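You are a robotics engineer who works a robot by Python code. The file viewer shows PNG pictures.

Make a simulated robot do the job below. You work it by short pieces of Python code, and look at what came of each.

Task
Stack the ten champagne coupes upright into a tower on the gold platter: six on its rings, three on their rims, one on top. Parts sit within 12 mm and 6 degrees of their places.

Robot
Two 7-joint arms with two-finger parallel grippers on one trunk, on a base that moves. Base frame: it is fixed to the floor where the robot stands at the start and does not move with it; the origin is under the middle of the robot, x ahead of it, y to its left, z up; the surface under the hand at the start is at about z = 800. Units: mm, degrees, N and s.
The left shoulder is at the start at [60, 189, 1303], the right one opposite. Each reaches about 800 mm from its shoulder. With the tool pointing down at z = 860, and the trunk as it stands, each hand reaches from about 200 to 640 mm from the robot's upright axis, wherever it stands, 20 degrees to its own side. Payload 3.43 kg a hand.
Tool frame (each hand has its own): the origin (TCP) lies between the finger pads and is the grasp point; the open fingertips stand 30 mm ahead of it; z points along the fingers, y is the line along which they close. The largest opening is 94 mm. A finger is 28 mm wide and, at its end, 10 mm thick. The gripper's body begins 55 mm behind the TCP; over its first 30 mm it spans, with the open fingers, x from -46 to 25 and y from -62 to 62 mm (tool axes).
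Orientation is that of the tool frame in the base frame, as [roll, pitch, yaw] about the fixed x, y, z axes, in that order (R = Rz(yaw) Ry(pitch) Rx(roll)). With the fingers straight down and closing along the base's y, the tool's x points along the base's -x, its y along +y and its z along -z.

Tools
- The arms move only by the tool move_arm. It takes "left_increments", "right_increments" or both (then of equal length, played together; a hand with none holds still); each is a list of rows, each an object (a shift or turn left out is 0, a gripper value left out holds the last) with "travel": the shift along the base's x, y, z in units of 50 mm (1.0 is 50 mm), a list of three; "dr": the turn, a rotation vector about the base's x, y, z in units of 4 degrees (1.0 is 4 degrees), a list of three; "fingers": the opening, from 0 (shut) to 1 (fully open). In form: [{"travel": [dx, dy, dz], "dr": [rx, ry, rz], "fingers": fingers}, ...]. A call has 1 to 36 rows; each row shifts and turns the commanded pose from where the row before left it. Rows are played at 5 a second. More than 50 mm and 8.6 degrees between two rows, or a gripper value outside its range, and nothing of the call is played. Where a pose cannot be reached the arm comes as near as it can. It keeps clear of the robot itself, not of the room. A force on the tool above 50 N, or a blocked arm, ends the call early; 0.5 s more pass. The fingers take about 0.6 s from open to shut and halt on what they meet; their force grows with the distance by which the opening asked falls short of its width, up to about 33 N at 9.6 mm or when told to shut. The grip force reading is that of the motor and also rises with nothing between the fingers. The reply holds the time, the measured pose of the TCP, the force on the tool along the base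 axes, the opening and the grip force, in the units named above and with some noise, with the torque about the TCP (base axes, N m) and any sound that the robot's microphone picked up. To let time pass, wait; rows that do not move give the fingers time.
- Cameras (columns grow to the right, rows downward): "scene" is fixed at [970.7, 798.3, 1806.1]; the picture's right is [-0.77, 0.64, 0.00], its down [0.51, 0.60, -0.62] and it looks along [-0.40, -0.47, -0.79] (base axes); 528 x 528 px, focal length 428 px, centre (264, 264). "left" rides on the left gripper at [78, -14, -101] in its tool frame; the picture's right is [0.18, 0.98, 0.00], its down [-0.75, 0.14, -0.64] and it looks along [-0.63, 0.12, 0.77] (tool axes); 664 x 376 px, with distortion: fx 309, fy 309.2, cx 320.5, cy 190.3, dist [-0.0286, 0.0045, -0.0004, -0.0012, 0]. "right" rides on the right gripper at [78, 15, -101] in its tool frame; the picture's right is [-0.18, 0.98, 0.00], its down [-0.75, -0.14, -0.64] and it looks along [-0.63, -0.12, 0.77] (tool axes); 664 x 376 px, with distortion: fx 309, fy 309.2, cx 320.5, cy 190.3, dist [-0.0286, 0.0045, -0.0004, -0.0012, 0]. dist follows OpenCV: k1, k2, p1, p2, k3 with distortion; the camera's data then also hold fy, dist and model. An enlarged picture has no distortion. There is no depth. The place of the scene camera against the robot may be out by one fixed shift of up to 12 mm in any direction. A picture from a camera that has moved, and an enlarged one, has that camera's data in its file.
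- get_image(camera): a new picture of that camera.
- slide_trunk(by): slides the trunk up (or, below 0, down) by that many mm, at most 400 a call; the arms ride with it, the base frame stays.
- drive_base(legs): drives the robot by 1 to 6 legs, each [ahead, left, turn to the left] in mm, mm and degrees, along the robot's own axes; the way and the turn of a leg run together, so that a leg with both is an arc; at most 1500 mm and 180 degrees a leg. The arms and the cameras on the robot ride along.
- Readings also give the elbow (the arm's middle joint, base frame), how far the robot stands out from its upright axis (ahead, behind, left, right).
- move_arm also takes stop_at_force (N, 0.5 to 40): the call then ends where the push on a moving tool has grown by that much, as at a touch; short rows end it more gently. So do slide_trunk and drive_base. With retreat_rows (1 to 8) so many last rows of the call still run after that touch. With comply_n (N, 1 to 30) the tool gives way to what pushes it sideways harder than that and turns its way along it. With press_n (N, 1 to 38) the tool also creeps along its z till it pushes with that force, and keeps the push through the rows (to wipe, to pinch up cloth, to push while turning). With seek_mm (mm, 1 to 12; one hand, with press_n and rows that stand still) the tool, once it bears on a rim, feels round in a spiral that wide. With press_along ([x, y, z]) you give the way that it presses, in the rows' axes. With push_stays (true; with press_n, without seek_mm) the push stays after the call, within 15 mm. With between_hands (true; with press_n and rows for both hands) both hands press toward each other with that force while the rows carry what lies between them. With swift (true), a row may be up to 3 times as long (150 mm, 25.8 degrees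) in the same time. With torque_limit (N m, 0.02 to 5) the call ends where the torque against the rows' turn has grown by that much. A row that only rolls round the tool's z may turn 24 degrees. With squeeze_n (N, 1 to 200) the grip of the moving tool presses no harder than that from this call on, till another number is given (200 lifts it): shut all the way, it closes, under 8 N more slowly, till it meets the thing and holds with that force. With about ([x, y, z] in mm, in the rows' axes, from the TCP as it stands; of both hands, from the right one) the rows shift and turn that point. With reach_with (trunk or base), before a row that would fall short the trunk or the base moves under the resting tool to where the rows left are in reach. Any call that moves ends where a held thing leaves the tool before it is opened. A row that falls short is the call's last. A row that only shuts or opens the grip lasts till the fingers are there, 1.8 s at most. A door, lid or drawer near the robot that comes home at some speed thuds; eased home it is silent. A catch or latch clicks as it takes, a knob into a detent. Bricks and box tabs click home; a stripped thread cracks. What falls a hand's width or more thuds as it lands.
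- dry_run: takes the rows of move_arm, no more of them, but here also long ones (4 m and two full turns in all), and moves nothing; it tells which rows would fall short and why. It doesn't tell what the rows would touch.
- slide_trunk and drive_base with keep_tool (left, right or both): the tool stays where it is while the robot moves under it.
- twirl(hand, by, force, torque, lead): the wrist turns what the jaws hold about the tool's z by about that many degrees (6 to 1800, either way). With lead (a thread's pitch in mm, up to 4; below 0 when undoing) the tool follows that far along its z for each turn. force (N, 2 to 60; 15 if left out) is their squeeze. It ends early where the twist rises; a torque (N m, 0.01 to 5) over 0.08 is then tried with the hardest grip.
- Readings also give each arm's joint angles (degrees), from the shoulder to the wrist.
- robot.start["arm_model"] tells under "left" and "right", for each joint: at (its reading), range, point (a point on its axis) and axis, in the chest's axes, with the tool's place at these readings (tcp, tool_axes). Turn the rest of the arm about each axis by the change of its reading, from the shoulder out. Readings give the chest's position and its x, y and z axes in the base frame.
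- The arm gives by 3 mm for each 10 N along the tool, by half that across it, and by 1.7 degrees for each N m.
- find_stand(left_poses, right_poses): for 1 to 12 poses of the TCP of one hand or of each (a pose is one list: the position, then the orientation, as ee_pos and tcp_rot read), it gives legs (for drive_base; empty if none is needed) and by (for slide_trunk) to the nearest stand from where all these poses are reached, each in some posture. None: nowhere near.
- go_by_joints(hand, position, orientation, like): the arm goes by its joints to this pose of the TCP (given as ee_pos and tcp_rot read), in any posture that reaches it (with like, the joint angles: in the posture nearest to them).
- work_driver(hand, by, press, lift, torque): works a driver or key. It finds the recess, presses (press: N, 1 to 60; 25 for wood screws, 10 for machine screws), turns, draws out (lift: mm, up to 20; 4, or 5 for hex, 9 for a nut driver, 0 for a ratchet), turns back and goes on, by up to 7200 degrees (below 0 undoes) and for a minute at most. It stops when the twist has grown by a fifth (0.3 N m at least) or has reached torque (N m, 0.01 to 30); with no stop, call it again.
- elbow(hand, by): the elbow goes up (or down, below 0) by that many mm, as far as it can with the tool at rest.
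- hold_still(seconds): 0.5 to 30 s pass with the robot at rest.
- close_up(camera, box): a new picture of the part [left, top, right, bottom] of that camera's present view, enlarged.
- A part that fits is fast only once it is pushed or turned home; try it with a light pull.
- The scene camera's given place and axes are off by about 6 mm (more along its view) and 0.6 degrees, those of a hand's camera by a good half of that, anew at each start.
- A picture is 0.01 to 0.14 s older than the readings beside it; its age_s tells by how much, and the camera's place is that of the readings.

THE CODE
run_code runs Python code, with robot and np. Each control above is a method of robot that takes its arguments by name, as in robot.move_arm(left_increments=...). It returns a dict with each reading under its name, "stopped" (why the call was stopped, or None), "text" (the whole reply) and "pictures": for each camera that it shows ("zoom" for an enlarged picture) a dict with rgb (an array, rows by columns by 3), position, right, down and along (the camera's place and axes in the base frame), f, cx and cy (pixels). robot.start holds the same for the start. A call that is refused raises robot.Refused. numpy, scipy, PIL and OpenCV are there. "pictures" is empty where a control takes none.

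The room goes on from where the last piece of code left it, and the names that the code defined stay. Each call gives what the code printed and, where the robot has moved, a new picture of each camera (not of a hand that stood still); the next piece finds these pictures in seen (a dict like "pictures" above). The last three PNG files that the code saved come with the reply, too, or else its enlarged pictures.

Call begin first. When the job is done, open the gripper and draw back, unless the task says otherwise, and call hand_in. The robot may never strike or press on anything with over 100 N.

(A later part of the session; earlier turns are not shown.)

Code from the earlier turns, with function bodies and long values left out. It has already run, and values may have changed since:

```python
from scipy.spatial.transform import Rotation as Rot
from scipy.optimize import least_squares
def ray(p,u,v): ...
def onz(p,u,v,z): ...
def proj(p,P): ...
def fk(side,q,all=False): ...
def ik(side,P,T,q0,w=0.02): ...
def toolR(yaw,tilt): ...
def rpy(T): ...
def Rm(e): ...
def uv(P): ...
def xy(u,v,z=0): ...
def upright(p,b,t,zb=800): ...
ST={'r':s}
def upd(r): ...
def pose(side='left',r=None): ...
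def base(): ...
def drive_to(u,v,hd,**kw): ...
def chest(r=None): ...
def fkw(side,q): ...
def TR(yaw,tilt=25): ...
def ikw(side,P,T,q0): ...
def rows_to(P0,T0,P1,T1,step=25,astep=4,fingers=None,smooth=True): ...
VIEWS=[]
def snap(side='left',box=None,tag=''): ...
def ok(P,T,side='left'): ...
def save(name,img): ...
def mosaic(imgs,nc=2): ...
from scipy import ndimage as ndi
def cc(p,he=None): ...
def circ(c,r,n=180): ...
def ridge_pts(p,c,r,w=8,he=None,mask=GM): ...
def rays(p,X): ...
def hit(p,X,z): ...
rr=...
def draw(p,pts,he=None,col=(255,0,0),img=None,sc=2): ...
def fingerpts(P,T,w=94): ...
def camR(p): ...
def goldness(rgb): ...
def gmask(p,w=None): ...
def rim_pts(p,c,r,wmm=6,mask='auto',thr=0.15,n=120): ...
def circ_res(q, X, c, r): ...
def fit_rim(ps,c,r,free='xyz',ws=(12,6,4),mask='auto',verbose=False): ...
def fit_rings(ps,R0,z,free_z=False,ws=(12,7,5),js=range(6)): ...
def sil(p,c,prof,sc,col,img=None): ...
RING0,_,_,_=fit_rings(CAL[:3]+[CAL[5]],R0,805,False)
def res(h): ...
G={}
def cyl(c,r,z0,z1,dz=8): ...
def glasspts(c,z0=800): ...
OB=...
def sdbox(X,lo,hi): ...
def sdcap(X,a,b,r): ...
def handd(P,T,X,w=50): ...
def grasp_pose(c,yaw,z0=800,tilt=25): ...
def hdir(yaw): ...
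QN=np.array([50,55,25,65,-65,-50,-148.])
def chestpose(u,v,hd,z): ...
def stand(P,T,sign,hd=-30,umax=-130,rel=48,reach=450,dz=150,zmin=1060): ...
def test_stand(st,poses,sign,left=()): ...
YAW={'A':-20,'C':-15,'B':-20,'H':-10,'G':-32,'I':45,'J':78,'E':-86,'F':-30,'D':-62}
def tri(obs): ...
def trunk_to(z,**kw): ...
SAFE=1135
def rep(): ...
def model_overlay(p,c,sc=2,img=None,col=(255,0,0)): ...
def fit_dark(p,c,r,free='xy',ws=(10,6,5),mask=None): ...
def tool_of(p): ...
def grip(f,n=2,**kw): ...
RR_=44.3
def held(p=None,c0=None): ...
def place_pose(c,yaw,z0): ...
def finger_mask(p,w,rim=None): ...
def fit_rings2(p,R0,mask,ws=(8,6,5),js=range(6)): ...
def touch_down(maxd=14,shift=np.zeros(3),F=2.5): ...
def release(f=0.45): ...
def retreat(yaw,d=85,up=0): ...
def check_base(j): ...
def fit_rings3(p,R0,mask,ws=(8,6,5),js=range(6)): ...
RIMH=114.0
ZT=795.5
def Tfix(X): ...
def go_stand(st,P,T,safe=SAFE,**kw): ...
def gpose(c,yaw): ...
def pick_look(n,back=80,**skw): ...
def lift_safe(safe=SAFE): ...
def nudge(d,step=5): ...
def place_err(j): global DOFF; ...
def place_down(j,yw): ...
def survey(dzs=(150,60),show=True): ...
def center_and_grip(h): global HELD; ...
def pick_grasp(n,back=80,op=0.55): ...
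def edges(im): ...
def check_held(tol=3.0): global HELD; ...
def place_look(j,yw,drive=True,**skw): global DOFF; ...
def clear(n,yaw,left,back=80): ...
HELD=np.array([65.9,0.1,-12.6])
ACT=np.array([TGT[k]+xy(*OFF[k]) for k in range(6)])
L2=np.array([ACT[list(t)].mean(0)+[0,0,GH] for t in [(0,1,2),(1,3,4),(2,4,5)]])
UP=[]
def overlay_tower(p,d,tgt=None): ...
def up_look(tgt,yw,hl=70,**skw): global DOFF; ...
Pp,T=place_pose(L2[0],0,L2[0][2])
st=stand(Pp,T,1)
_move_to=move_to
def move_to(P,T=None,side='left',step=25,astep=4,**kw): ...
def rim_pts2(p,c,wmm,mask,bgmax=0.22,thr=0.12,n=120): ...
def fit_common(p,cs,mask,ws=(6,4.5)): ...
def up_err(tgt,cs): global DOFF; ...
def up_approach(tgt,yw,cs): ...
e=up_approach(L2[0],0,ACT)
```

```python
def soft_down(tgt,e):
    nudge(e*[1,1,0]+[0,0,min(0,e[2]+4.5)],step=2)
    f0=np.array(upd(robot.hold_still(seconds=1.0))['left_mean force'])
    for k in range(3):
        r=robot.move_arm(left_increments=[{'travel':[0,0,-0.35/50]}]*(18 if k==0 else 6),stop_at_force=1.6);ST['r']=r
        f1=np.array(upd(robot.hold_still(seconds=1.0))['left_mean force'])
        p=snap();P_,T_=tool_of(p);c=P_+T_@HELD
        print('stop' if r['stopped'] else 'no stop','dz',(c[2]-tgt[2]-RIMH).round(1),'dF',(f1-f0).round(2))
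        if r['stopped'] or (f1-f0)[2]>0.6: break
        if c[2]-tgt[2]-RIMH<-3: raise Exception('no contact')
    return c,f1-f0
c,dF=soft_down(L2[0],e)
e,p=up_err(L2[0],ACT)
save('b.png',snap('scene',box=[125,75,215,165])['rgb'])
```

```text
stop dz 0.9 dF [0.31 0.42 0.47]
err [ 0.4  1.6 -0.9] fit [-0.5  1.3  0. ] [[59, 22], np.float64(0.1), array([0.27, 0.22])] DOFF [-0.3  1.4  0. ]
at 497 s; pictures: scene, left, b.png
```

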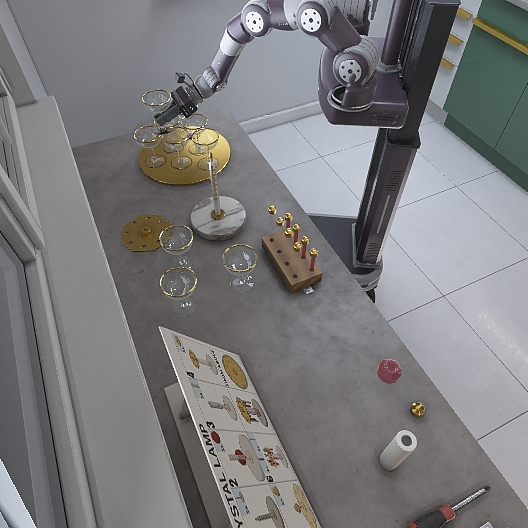

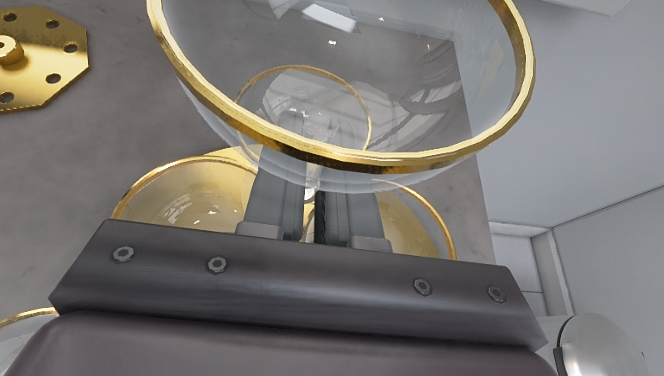

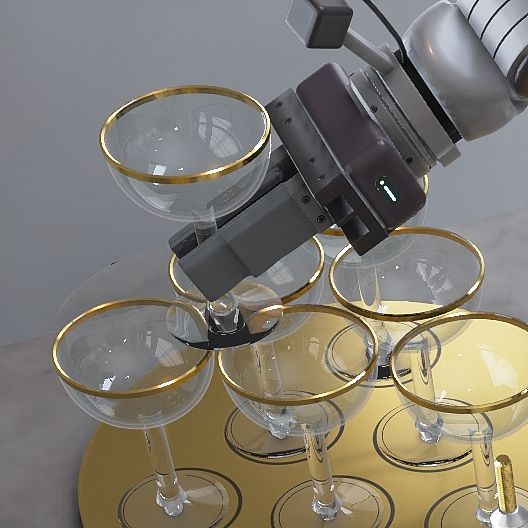

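```python
def up_release(tgt,yw):
    upd(robot.move_arm(left_increments=[{'fingers':x} for x in (0.17,0.17,0.25,0.33,0.42,0.42)]))
    print('after release',held(),ST['r']['left_grip_width']);assert ST['r']['left_grip_width']>35
    P,T=pose();Q=P-85*hdir(yw)+[0,0,2];assert ok(Q,T);r=move_to(Q,T,step=9,check=False);assert not r['stopped'];rep()
    UP.append(tgt.copy())
    p=snap();save('a.png',overlay_tower(p,DOFF,tgt))
def up_survey(dzs=(130,50)):
    grip(1.0,3)
    for dz in dzs:
        if chest()[0][2]+dz<1412: upd(robot.slide_trunk(by=dz))
        else:
            P,T=pose();Q=P+[0,0,dz];assert ok(Q,T);move_to(Q,T,step=14,check=False)
        p=snap();m=finger_mask(p,94)
        d,*info=fit_common(p,[c+DOFF+[0,0,RIMH] for c in ACT],m);d=d+DOFF;o=[]
        for k,c in enumerate(list(ACT)+UP):
            y,*i=fit_common(p,[c+d+[0,0,RIMH]],m)
            if i[2] is not None and i[0][0]>25: o.append((k,uv(y)[:2].tolist(),i[0][0]))
        y=fit_rim([p],UP[-1]+d+[0,0,RIMH],RR_,'xyz',ws=(6,4,4),mask=m)
        print(uv(d),info[1],o,'last xyz',y and (uv(y[0][:3]-UP[-1]-d-[0,0,RIMH]),y[1]))
    save('b.png',overlay_tower(p,d))
up_release(L2[0],0)
up_survey()
```

```text
after release (array([ 64.99788953,   0.66311973, -13.85884717]), 60, np.float64(0.2)) 39.8
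tcp [ 415.8 -240.7  974.7] yaw -0.1 tilt 25.2 roll 0.3 q [-28  39  48  71  69 -55 158] w 39.8 0.1 F [-0.2, -0.4, 0.2] base (array([-126.9,  -34.4]), np.float64(-30.2)) chest 1204.3
[-1.3  1.7  0. ] 0.17 [(0, [0.0, 0.0], 67), (6, [0.5, -1.5], 118)] last xyz (array([ 0.3, -1.6,  0. ]), 120)
[1.5 2.7 0. ] 0.26 [(0, [0.1, -0.0], 76), (6, [-0.2, -1.6], 95)] last xyz (array([-1.1, -1.6,  0.9]), 108)
at 507 s; pictures: scene, right, left, a.png, b.png
```

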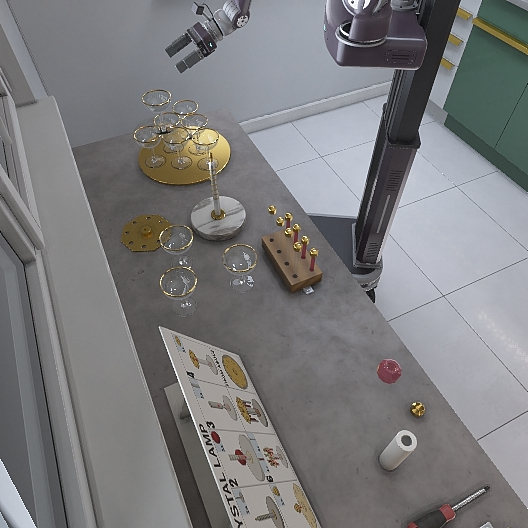

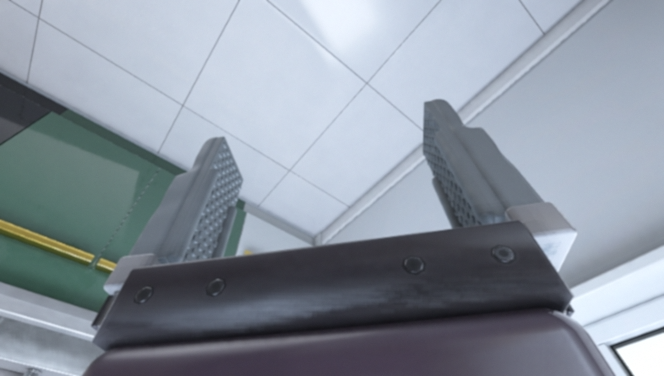

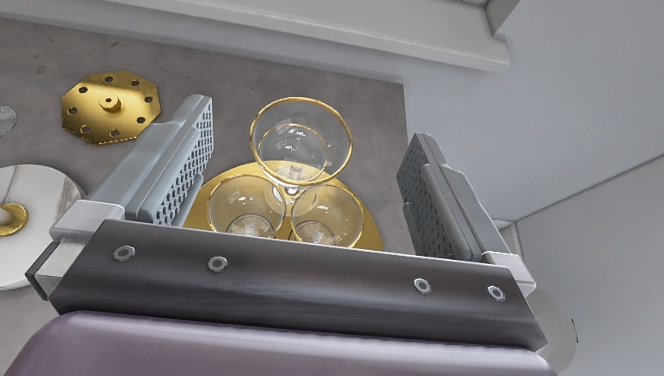

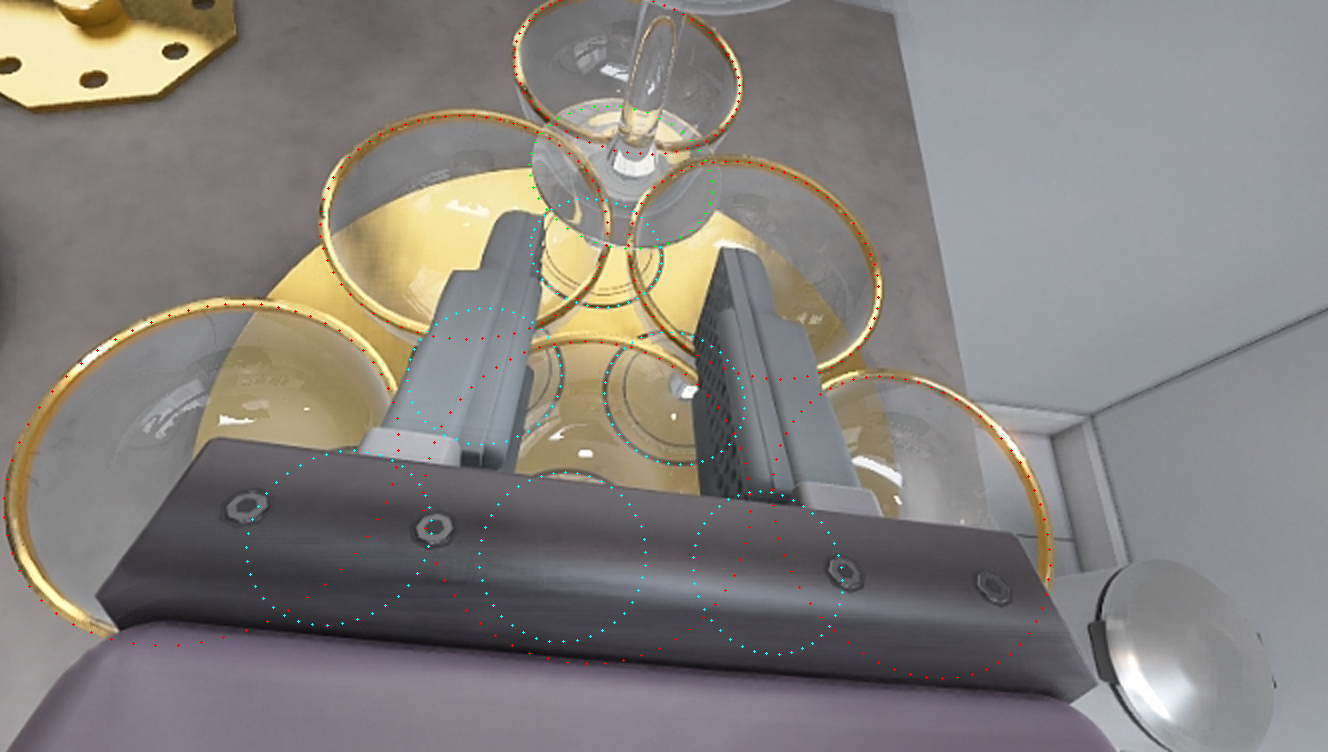

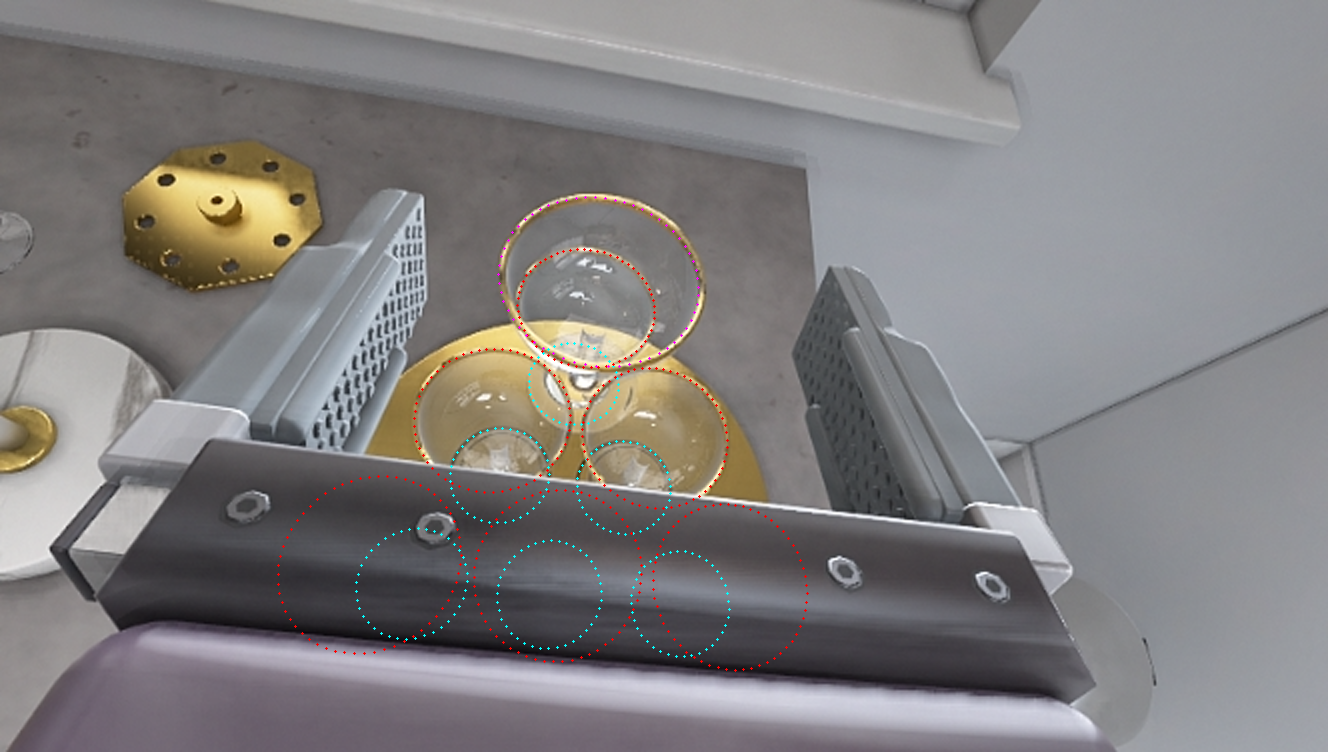

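```python
UP[0]=UP[0]+xy(0.2,-1.6)
OB['cryst']=np.concatenate([cyl(xy(u,v),12,840,924) for u,v in [(307,430),(308,383),(310,334),(312,284)]]+[cyl(xy(u,v),12,840,977) for u,v in [(357,435),(356,385),(358,338),(359,290)]])
OB['card']=np.array([xy(578+160*k,v,796+230*k) for k in np.linspace(0,1.1,20) for v in np.arange(568,1000,10)])
G['E']=xy(489.4,367.5,ZT+RIMH);G['F']=xy(658.5,377.5,ZT+RIMH);G['D']=xy(622,231,ZT+RIMH)
left=list('DEF')
for n,opts in [('E',[(-88,48,150)]),('F',[(-38,48,150),(-38,38,150),(-38,36,200),(-40,34,190)]),('D',[(-70,48,150),(-70,38,170),(-75,42,180)])]:
    for yw,rel,dz in opts:
        P,T=gpose(G[n],yw);st=stand(P,T,-1,rel=rel,dz=dz);print(n,yw,rel,dz,np.round(st),clear(n,yw,left))
        test_stand(st,[(P,T),(P-80*hdir(yw),T),(P-80*hdir(yw)+[0,0,150],T)],-1,[k for k in left if k!=n])
    left.remove(n)
P,T0=pose();Q=P+[0,0,1270-P[2]];assert ok(Q,T0);move_to(Q,T0,check=False);rep()
drive_to(-400,500,-30);rep()
YAW['E']=-88;Pg,T=gpose(G['E'],-88);st=stand(Pg,T,-1)
c1,A1=chestpose(*st);c0,A0=chest();Pl=Pg-80*hdir(-88)+[0,0,150]
Pa=c0+A0@(A1.T@(Pl-c1));Ta=Tfix(A0@A1.T@T)
q,e=ikw('left',Pa,Ta,QN);print(uv(Pa),q.round(),e)
r=upd(robot.go_by_joints(hand='left',position=Pa.tolist(),orientation=rpy(Ta).tolist(),like=q.tolist()));rep()
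assert r['left_joint angles'][6]<-90
st=pick_look('E')
```

```text
E -88 48 150 [-130.  616.  -30. 1081.] (np.float64(42.30637137686952), 'block')
    [   9   67   18   57  -89  -57 -137] 0.0 arm clr 103 card
    [  18   62   22   64  -93  -62 -144] 0.0 arm clr 105 card
    [  18   42   18   75  -99  -63 -130] 0.0 arm clr 191 card
F -38 48 150 [-130.  316.  -30. 1081.] (np.float64(47.738054529860705), 'card')
    [  36   63   22   59  -66  -44 -145] 0.0 arm clr 45 cryst
    [  44   53   31   72  -65  -52 -155] 0.0 arm clr 57 cryst
    [  44   33   24   85  -76  -47 -138] 0.0 arm clr 113 cryst
F -38 38 150 [-130.  368.  -30. 1081.] (np.float64(47.738054529860705), 'card')
    [  30   62   24   59  -58  -41 -148] 0.0 arm clr 50 cryst
    [  37   51   33   73  -56  -50 -158] 0.0 arm clr 61 cryst
    [  37   31   26   86  -68  -43 -142] 0.0 arm clr 113 cryst
F -38 36 200 [-130.  379.  -30. 1131.] (np.float64(47.738054529860705), 'card')
    [  29   71   22   53  -55  -41 -150] 0.0 arm clr 53 cryst
    [  35   59   33   67  -53  -51 -162] 0.0 arm clr 64 cryst
    [  35   36   29   83  -61  -45 -150] 0.0 arm clr 113 cryst
F -40 34 190 [-130.  405.  -30. 1121.] (np.float64(42.843742370489664), 'card')
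    [  26   71   22   53  -56  -40 -148] 0.0 arm clr 59 cryst
    [  33   58   32   67  -53  -50 -160] 0.0 arm clr 73 cryst
    [  33   36   28   83  -62  -44 -148] 0.0 arm clr 121 cryst
D -70 48 150 [-130.  364.  -30. 1081.] (np.float64(74.0046969920088), 'lampbase')
    [  22   80    8   44  -93  -53 -124] 0.0 arm clr 31 cryst
    [  30   70   15   55  -92  -58 -135] 0.0 arm clr 55 cryst
    [  30   51   12   67  -99  -59 -122] 0.0 arm clr 137 cryst
D -70 38 170 [-130.  394.  -30. 1101.] (np.float64(74.0046969920088), 'lampbase')
    [  19   87    4   38  -92  -51 -121] 0.0 arm clr 26 cryst
    [  26   74   14   53  -89  -56 -135] 0.0 arm clr 58 cryst
    [  26   53   12   66  -95  -57 -124] 0.0 arm clr 139 cryst
D -75 42 180 [-130.  394.  -30. 1111.] (np.float64(57.63161105661122), 'card')
    [  20  101   -7   25 -102  -57 -110] 0.2 arm clr -1 cryst
    [  27   84    5   45  -97  -61 -128] 0.0 arm clr 62 cryst
    [  27   62    5   61 -101  -62 -121] 0.0 arm clr 145 card
tcp [ 414.4 -240.1 1271.5] yaw -0.0 tilt 25.3 roll 0.1 q [-28  22  43  82  77 -52 144] w 94.2 0.0 F [-0.6, -0.7, 0.3] base (array([-126.9,  -34.4]), np.float64(-30.2)) chest 1383.5
tcp [ 134.9  295.4 1270.4] yaw -0.0 tilt 25.3 roll 0.0 q [-28  22  43  82  78 -52 144] w 94.2 0.1 F [-0.1, -0.2, -0.5] base (array([-405.9,  497.8]), np.float64(-29.8)) chest 1383.6
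[ 210.2  343.5 1296.2] [  18.   42.   19.   75.  -99.  -63. -130.] 0.009762782127073613
tcp [ 210.7  342.9 1294.2] yaw -88.0 tilt 25.1 roll 0.2 q [  18   39   25   70 -100  -63 -129] w 94.2 0.1 F [0.4, 1.0, -0.9] base (array([-405.8,  497.7]), np.float64(-29.8)) chest 1384.4
stand [-130.  616.  -30. 1081.]
tcp [483.2 463.3 994.6] yaw -87.9 tilt 25.0 roll 0.2 q [  18   38   26   71  -99  -63 -129] w 94.2 0.0 F [-0.3, -1.0, 0.2] base (array([-130.5,  616.5]), np.float64(-30.2)) chest 1084.3
E rim [486.5 364.2 910.3] 105 0.15 was [489.4 367.5 909.5]
at 526 s; pictures: scene, right, left, a.png
```

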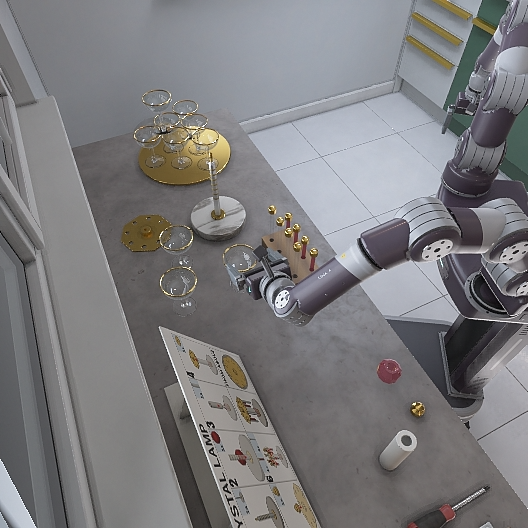

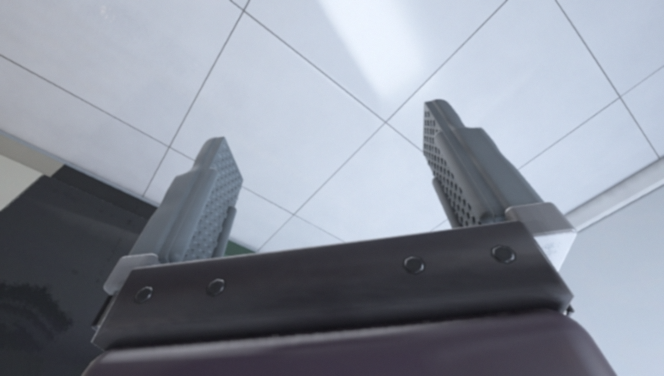

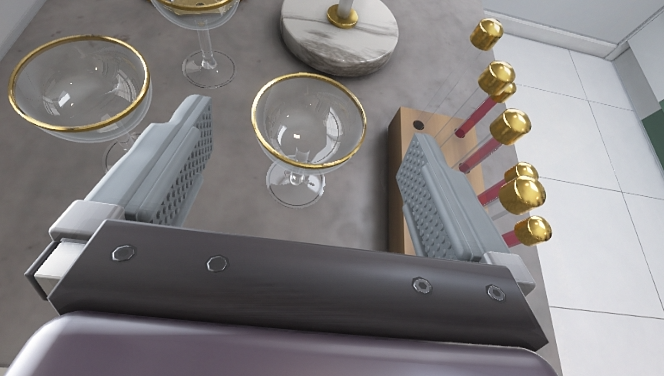

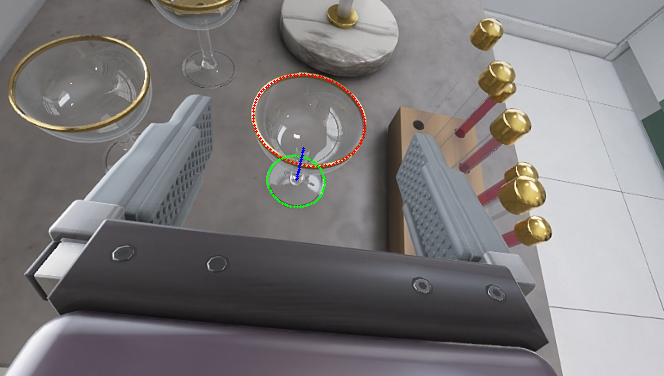

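```python
q=cc(VIEWS[-1]);print('block back edge',[uv(onz(q,*x,838)) for x in [(401,108),(404,240)]],'tall',[uv(onz(q,*x,965)) for x in [(487,33),(497,78),(511,126),(523,195)]])
pick_grasp('E')
T2b=L2[1]+xy(-0.4,-0.9)
up_look(T2b,-20)
```

```text
block back edge [array([380.8, 264.9, 838. ]), array([377.2, 425.8, 838. ])] tall [array([362.6, 290.9, 965. ]), array([361.6, 339.4, 965. ]), array([357.9, 381.5, 965. ]), array([358.9, 432.1, 965. ])]
foot-rim [-0.5  2. ] 57 0.29
rim in tool [ 66.3   2.4 -14. ] 56 0.27 d [-2.2  1.1  0.9]
rim in tool [ 65.8  -0.1 -12.8] 57 0.27 d [0.2 0.3 0.1]
shut 11.7 19.9 [ 65.7   0.8 -12.8] [ 66.1   0.5 -12.1] [-0.31, -0.07, 0.08]
lifted [ 65.9   0.5 -11.6] 57 0.27 11.7 [0.14, 0.11, -1.12]
tcp [483.9 382.9 866.2] yaw -87.8 tilt 25.2 roll 0.1 q [   9   59   27   55  -89  -56 -136] w 11.7 20.0 F [-0.1, 0.2, -1.4] base (array([-130.5,  616.5]), np.float64(-30.2)) chest 1084.3
stand [-298. -565.  -30. 1206.]
held [ 66.6   0.2 -12.4] 52 0.36 11.7
held [ 66.7   0.2 -12.9] 53 0.25 11.7
tcp [ 340.3 -256.5  998.8] yaw -19.9 tilt 25.0 roll -0.1 q [  67   37   45   76  -68  -55 -158] w 11.7 20.1 F [0.8, 0.4, -2.6] base (array([-293.9, -561.7]), np.float64(-29.8)) chest 1207.4
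rings [0.6 1.3 0. ] [[(0, 11), (1, 7), (2, 75), (4, 22), (5, 32)], np.float64(0.15), array([0.17, 0.14])]
at 562 s; pictures: scene, right, left, a.png
```

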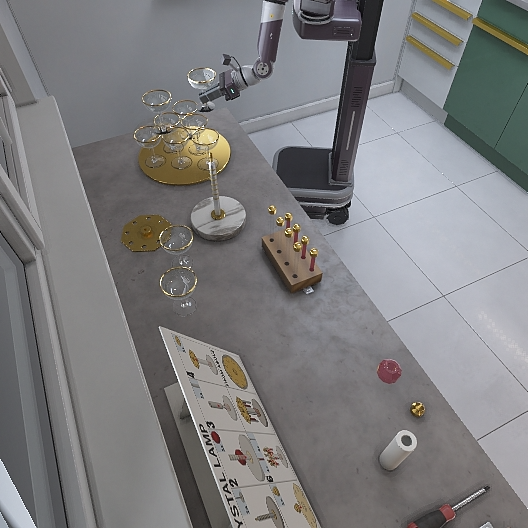

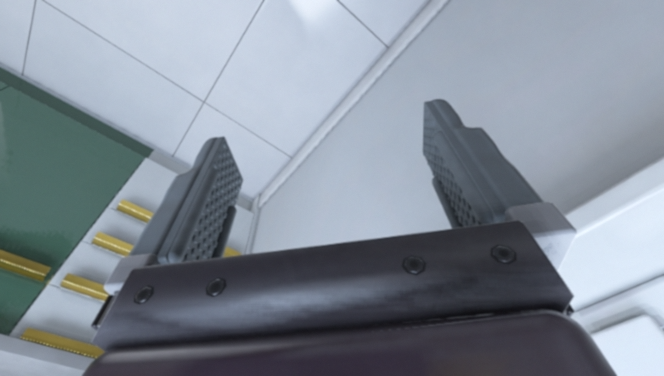

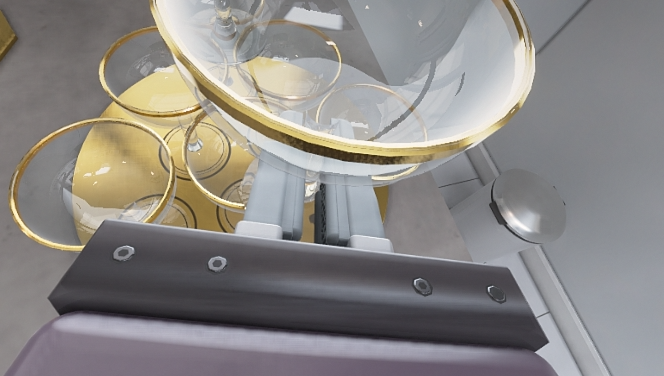

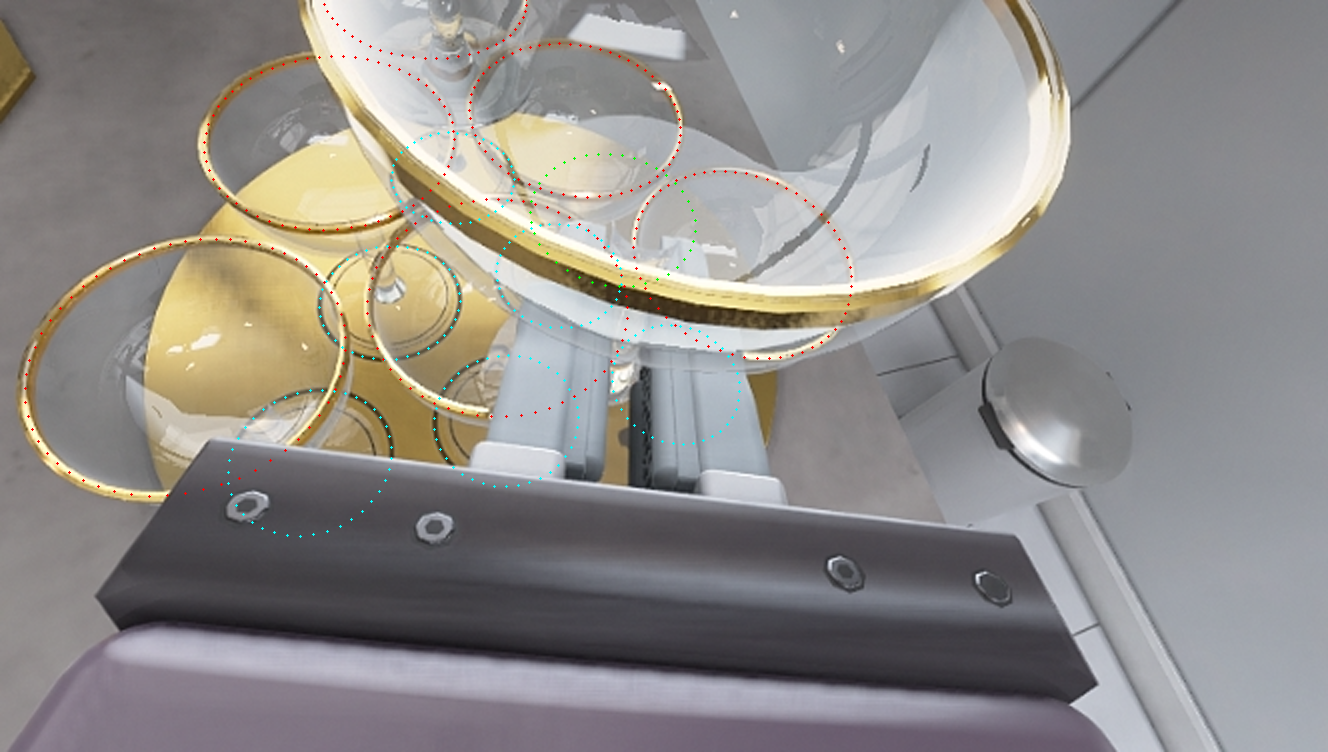

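```python
HELD=np.array([66.3,0.2,-12.2])
T2b=T2b-0.7*hdir(-20)
e=up_approach(T2b,-20,ACT)
```

```text
err [ 80.6 -26.5 -28.8] fit [-0.3  0.   0. ] [[6, 69, 37, 15, 58], np.float64(0.42), array([0.27, 0.16])] DOFF [0.3 1.3 0. ]
err [19.7 -6.2 -6.2] fit [-0.5  0.2  0. ] [[45, 58, 51, 27, 4, 6], np.float64(0.18), array([0.17, 0.15])] DOFF [-0.2  1.6  0. ]
err [ 2.1 -1.5 -8. ] fit [ 0.9 -0.6  0. ] [[65, 43, 62, 25, 4], np.float64(0.19), array([0.18, 0.12])] DOFF [0.6 1.  0. ]
at 567 s; pictures: scene, left, a.png, b.png
```

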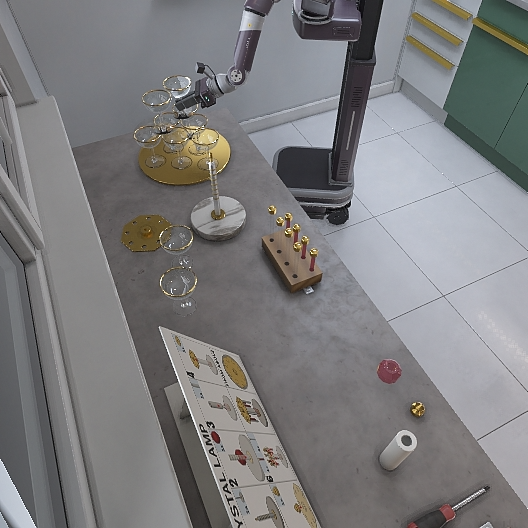

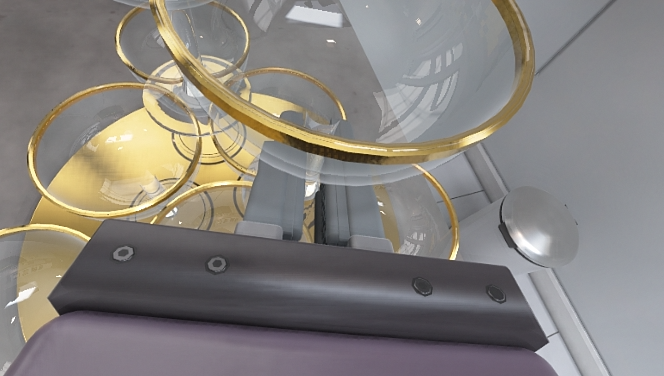

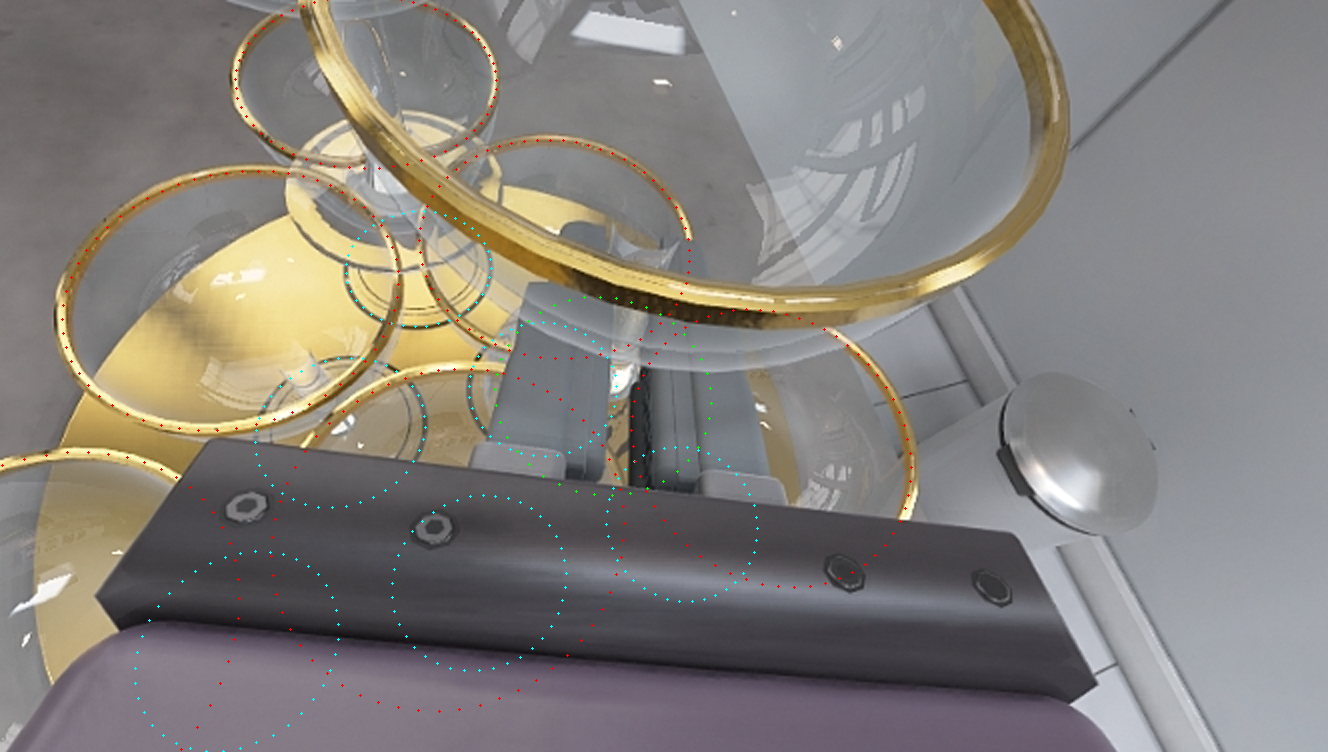

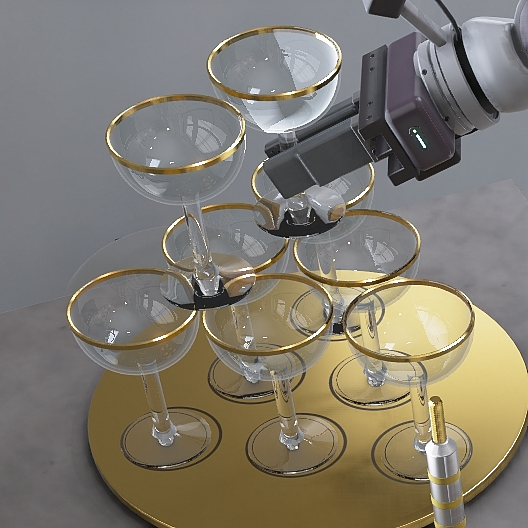

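```python
c,dF=soft_down(T2b,e)
e,p=up_err(T2b,ACT)
assert abs(e[2]+0.7)<1.8 and np.linalg.norm(e[:2])<3
up_release(T2b,-20)
up_survey()
```

```text
stop dz 2.2 dF [0.71 0.49 1.67]
err [ 0.7  0.8 -2.2] fit [-0.5 -2.9  0. ] [[59, 46, 67, 25], np.float64(0.34), array([0.2 , 0.18])] DOFF [ 0.1 -1.8  0. ]
after release (array([ 65.48553417,   0.58057336, -11.44810682]), 58, np.float64(0.23)) 39.6
tcp [ 340.6 -253.5  973.1] yaw -20.5 tilt 25.0 roll 0.1 q [  67   41   46   72  -68  -55 -158] w 39.6 0.1 F [0.1, -0.2, -0.1] base (array([-293.9, -561.7]), np.float64(-29.8)) chest 1207.4
[0.9 1.4 0. ] 0.18 [(0, [-0.0, -0.1], 46), (1, [-0.2, -0.1], 41), (3, [0.3, 0.1], 58), (6, [-0.2, -0.1], 77), (7, [1.3, -1.0], 97)] last xyz (array([ 0.5, -0.4,  1.3]), 106)
[1.3 0.6 0. ] 0.31 [(0, [0.0, 0.1], 42), (3, [-0.1, -0.1], 49), (6, [0.5, 0.3], 105), (7, [0.8, -1.2], 89)] last xyz (array([-0.6, -0.1,  2.6]), 91)
at 581 s; pictures: scene, right, left, a.png, b.png
```

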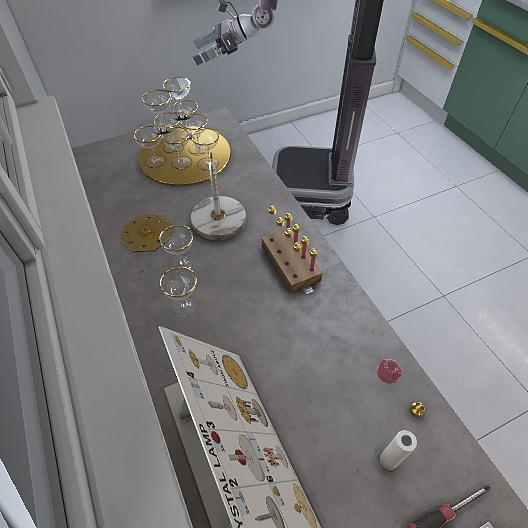

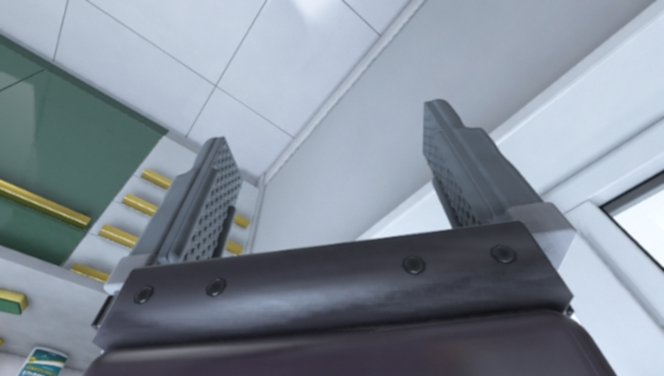

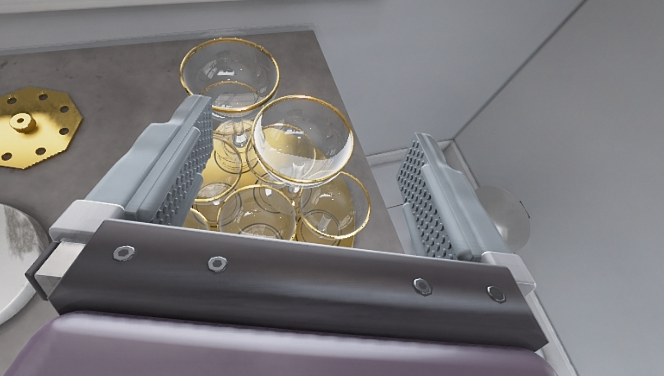

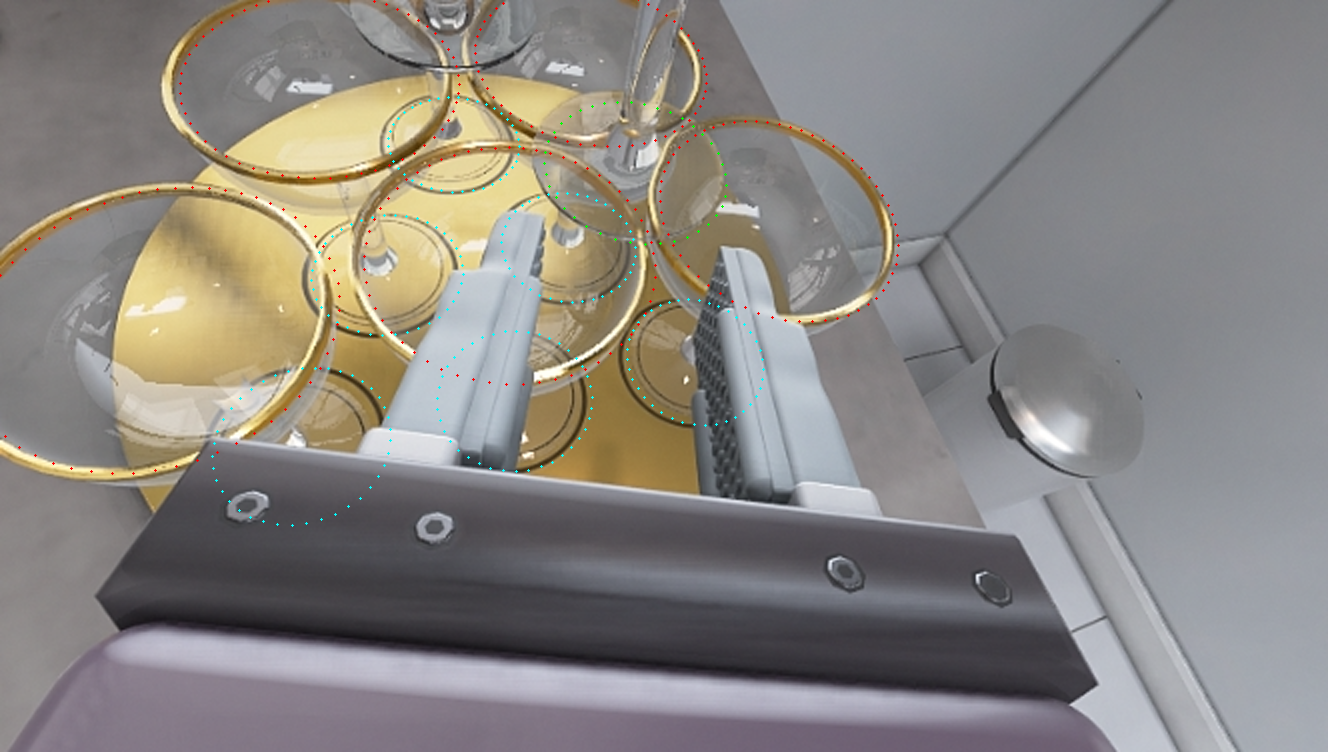

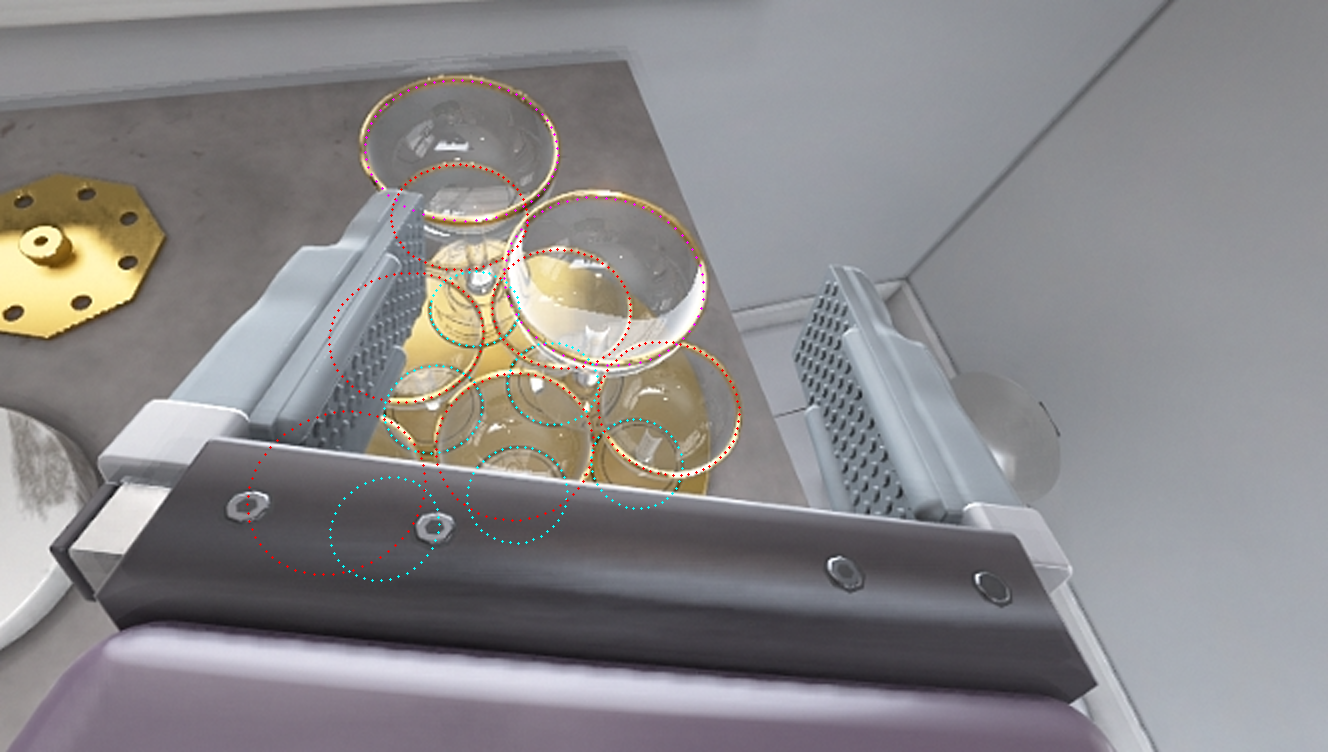

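```python
UP[1]=UP[1]+xy(0.8,-0.9)
P,T0=pose();Q=P+[0,0,1200-P[2]];assert ok(Q,T0);move_to(Q,T0,check=False)
YAW['F']=-39
st=pick_look('F',rel=36,dz=180)
```

```text
stand [-130.  387.  -30. 1111.]
tcp [581.5 435.1 995. ] yaw -39.1 tilt 24.8 roll 0.0 q [  35   28   40   77  -65  -44 -145] w 94.0 0.1 F [0.4, 0.1, -0.8] base (array([-129. ,  387.7]), np.float64(-30.5)) chest 1112.0
F rim [656.  376.  911.2] 115 0.18 was [658.5 377.5 909.5]
at 596 s; pictures: scene, right, left, a.png
```

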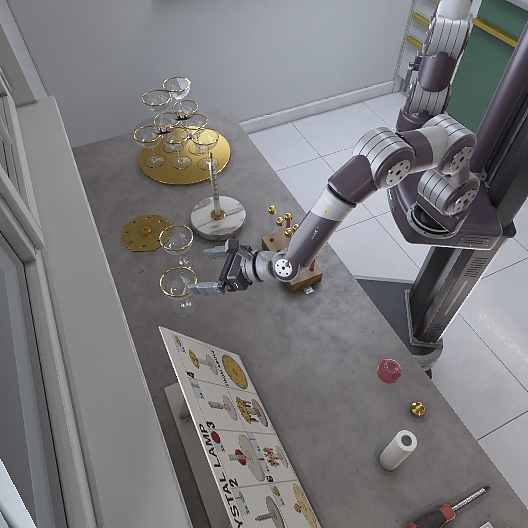

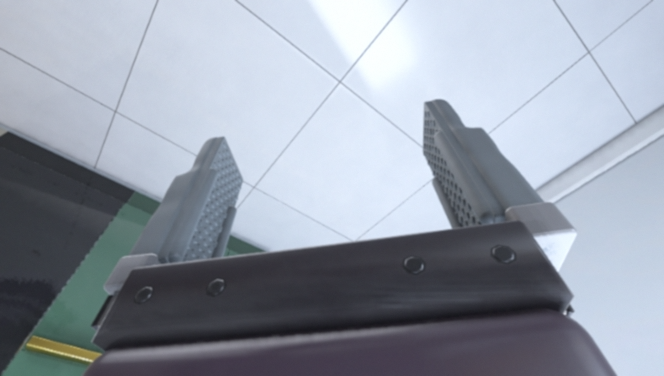

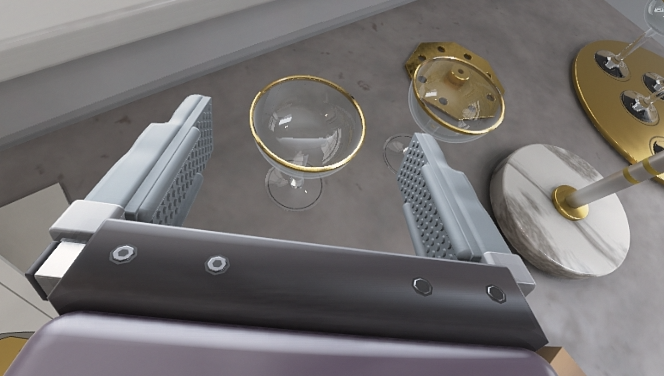

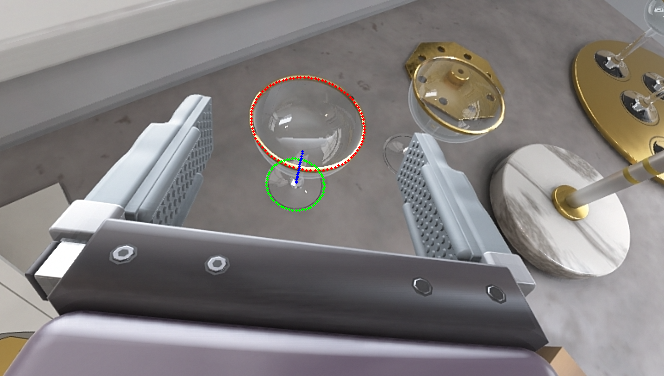

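```python
q=cc(VIEWS[-1]);print('card stand corner',uv(onz(q,60,183,ZT+2)))
def arm_clear():
    c,A=chest();pts=c+fk('left',ST['r']['left_joint angles'],True)[2]@A.T
    return min((round(float(min(sdcap(X,pts[5],pts[4],52).min(),sdcap(X,pts[4],pts[3],55).min(),sdcap(X,pts[3],pts[2],60).min())),0),k) for k,X in OB.items())
n='F';yw=YAW[n];Pg,T=gpose(G[n],yw)
for dz in (70,0):
    Q=Pg-80*hdir(yw)+[0,0,dz];assert ok(Q,T);move_to(Q,T,step=12,fingers=0.55,check=False);rep();print(arm_clear());assert arm_clear()[0]>25
save('b.png',snap('scene',box=[150,170,370,390])['rgb'])
```

```text
card stand corner [771.1 576.5 797.5]
tcp [582.  437.9 913.6] yaw -39.2 tilt 25.0 roll 0.0 q [  35   39   44   69  -59  -47 -153] w 51.6 0.1 F [0.1, -0.9, 0.1] base (array([-129. ,  387.7]), np.float64(-30.5)) chest 1111.9
(83.0, 'cryst')
tcp [582.6 436.5 844.2] yaw -39.2 tilt 24.9 roll 0.1 q [  35   50   45   60  -56  -49 -158] w 51.6 0.0 F [-0.8, -0.2, 0.6] base (array([-129. ,  387.7]), np.float64(-30.5)) chest 1111.9
(66.0, 'cryst')
at 600 s; pictures: scene, left, b.png
```

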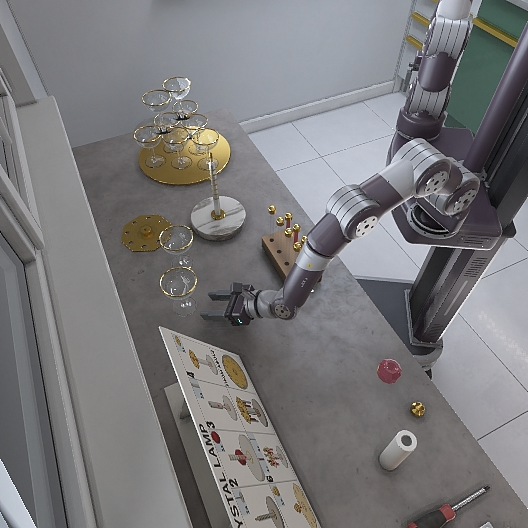

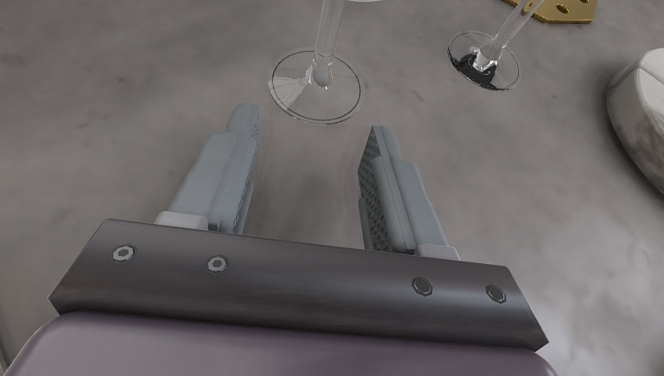

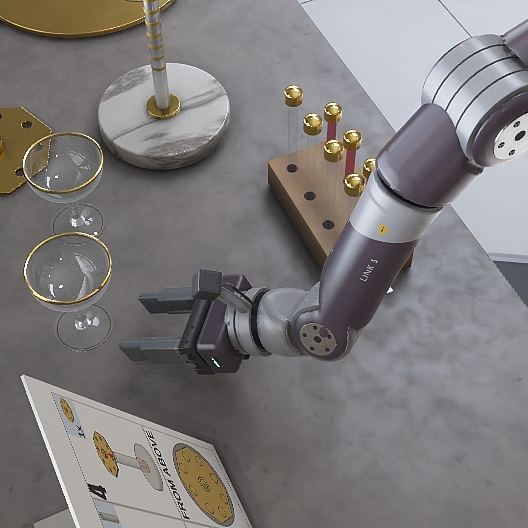

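```python
pick_grasp('F');print(arm_clear())
T2c=L2[2]+xy(-0.2,-0.3);print([np.linalg.norm(T2c-c).round(1) for c in UP])
up_look(T2c,-25)
```

```text
foot-rim [ 0.1 -3.6] 65 0.15
rim in tool [ 65.7   0.1 -12.7] 51 0.17 d [-0.2  0.2 -0.1]
shut 11.0 19.1 [ 65.7  -0.5 -12.8] [ 65.8   0.2 -12.4] [-0.11, 0.6, 0.18]
lifted [ 65.5   0.2 -12.2] 56 0.12 11.0 [0.11, -0.3, -1.05]
tcp [642.4 383.6 864.7] yaw -38.9 tilt 25.1 roll 0.1 q [  28   58   35   51  -58  -40 -147] w 11.0 19.5 F [0.2, 0.2, -0.7] base (array([-129. ,  387.7]), np.float64(-30.5)) chest 1112.0
(58.0, 'cryst')
[np.float64(97.8), np.float64(97.0)]
stand [-311. -418.  -30. 1206.]
held [ 66.   -0.1 -13.5] 51 0.22 11.0
held [ 65.8   0.1 -13.5] 54 0.28 11.0
tcp [ 338.7 -151.6  997.1] yaw -24.9 tilt 25.0 roll -0.1 q [  61   35   48   74  -68  -54 -157] w 11.0 19.8 F [0.3, -0.3, -0.8] base (array([-306.3, -411.2]), np.float64(-29.7)) chest 1207.3
rings [1.2 0.2 0. ] [[(0, 48), (2, 2), (3, 26), (5, 19)], np.float64(0.18), array([0.22, 0.23])]
at 629 s; pictures: scene, right, left, a.png
```

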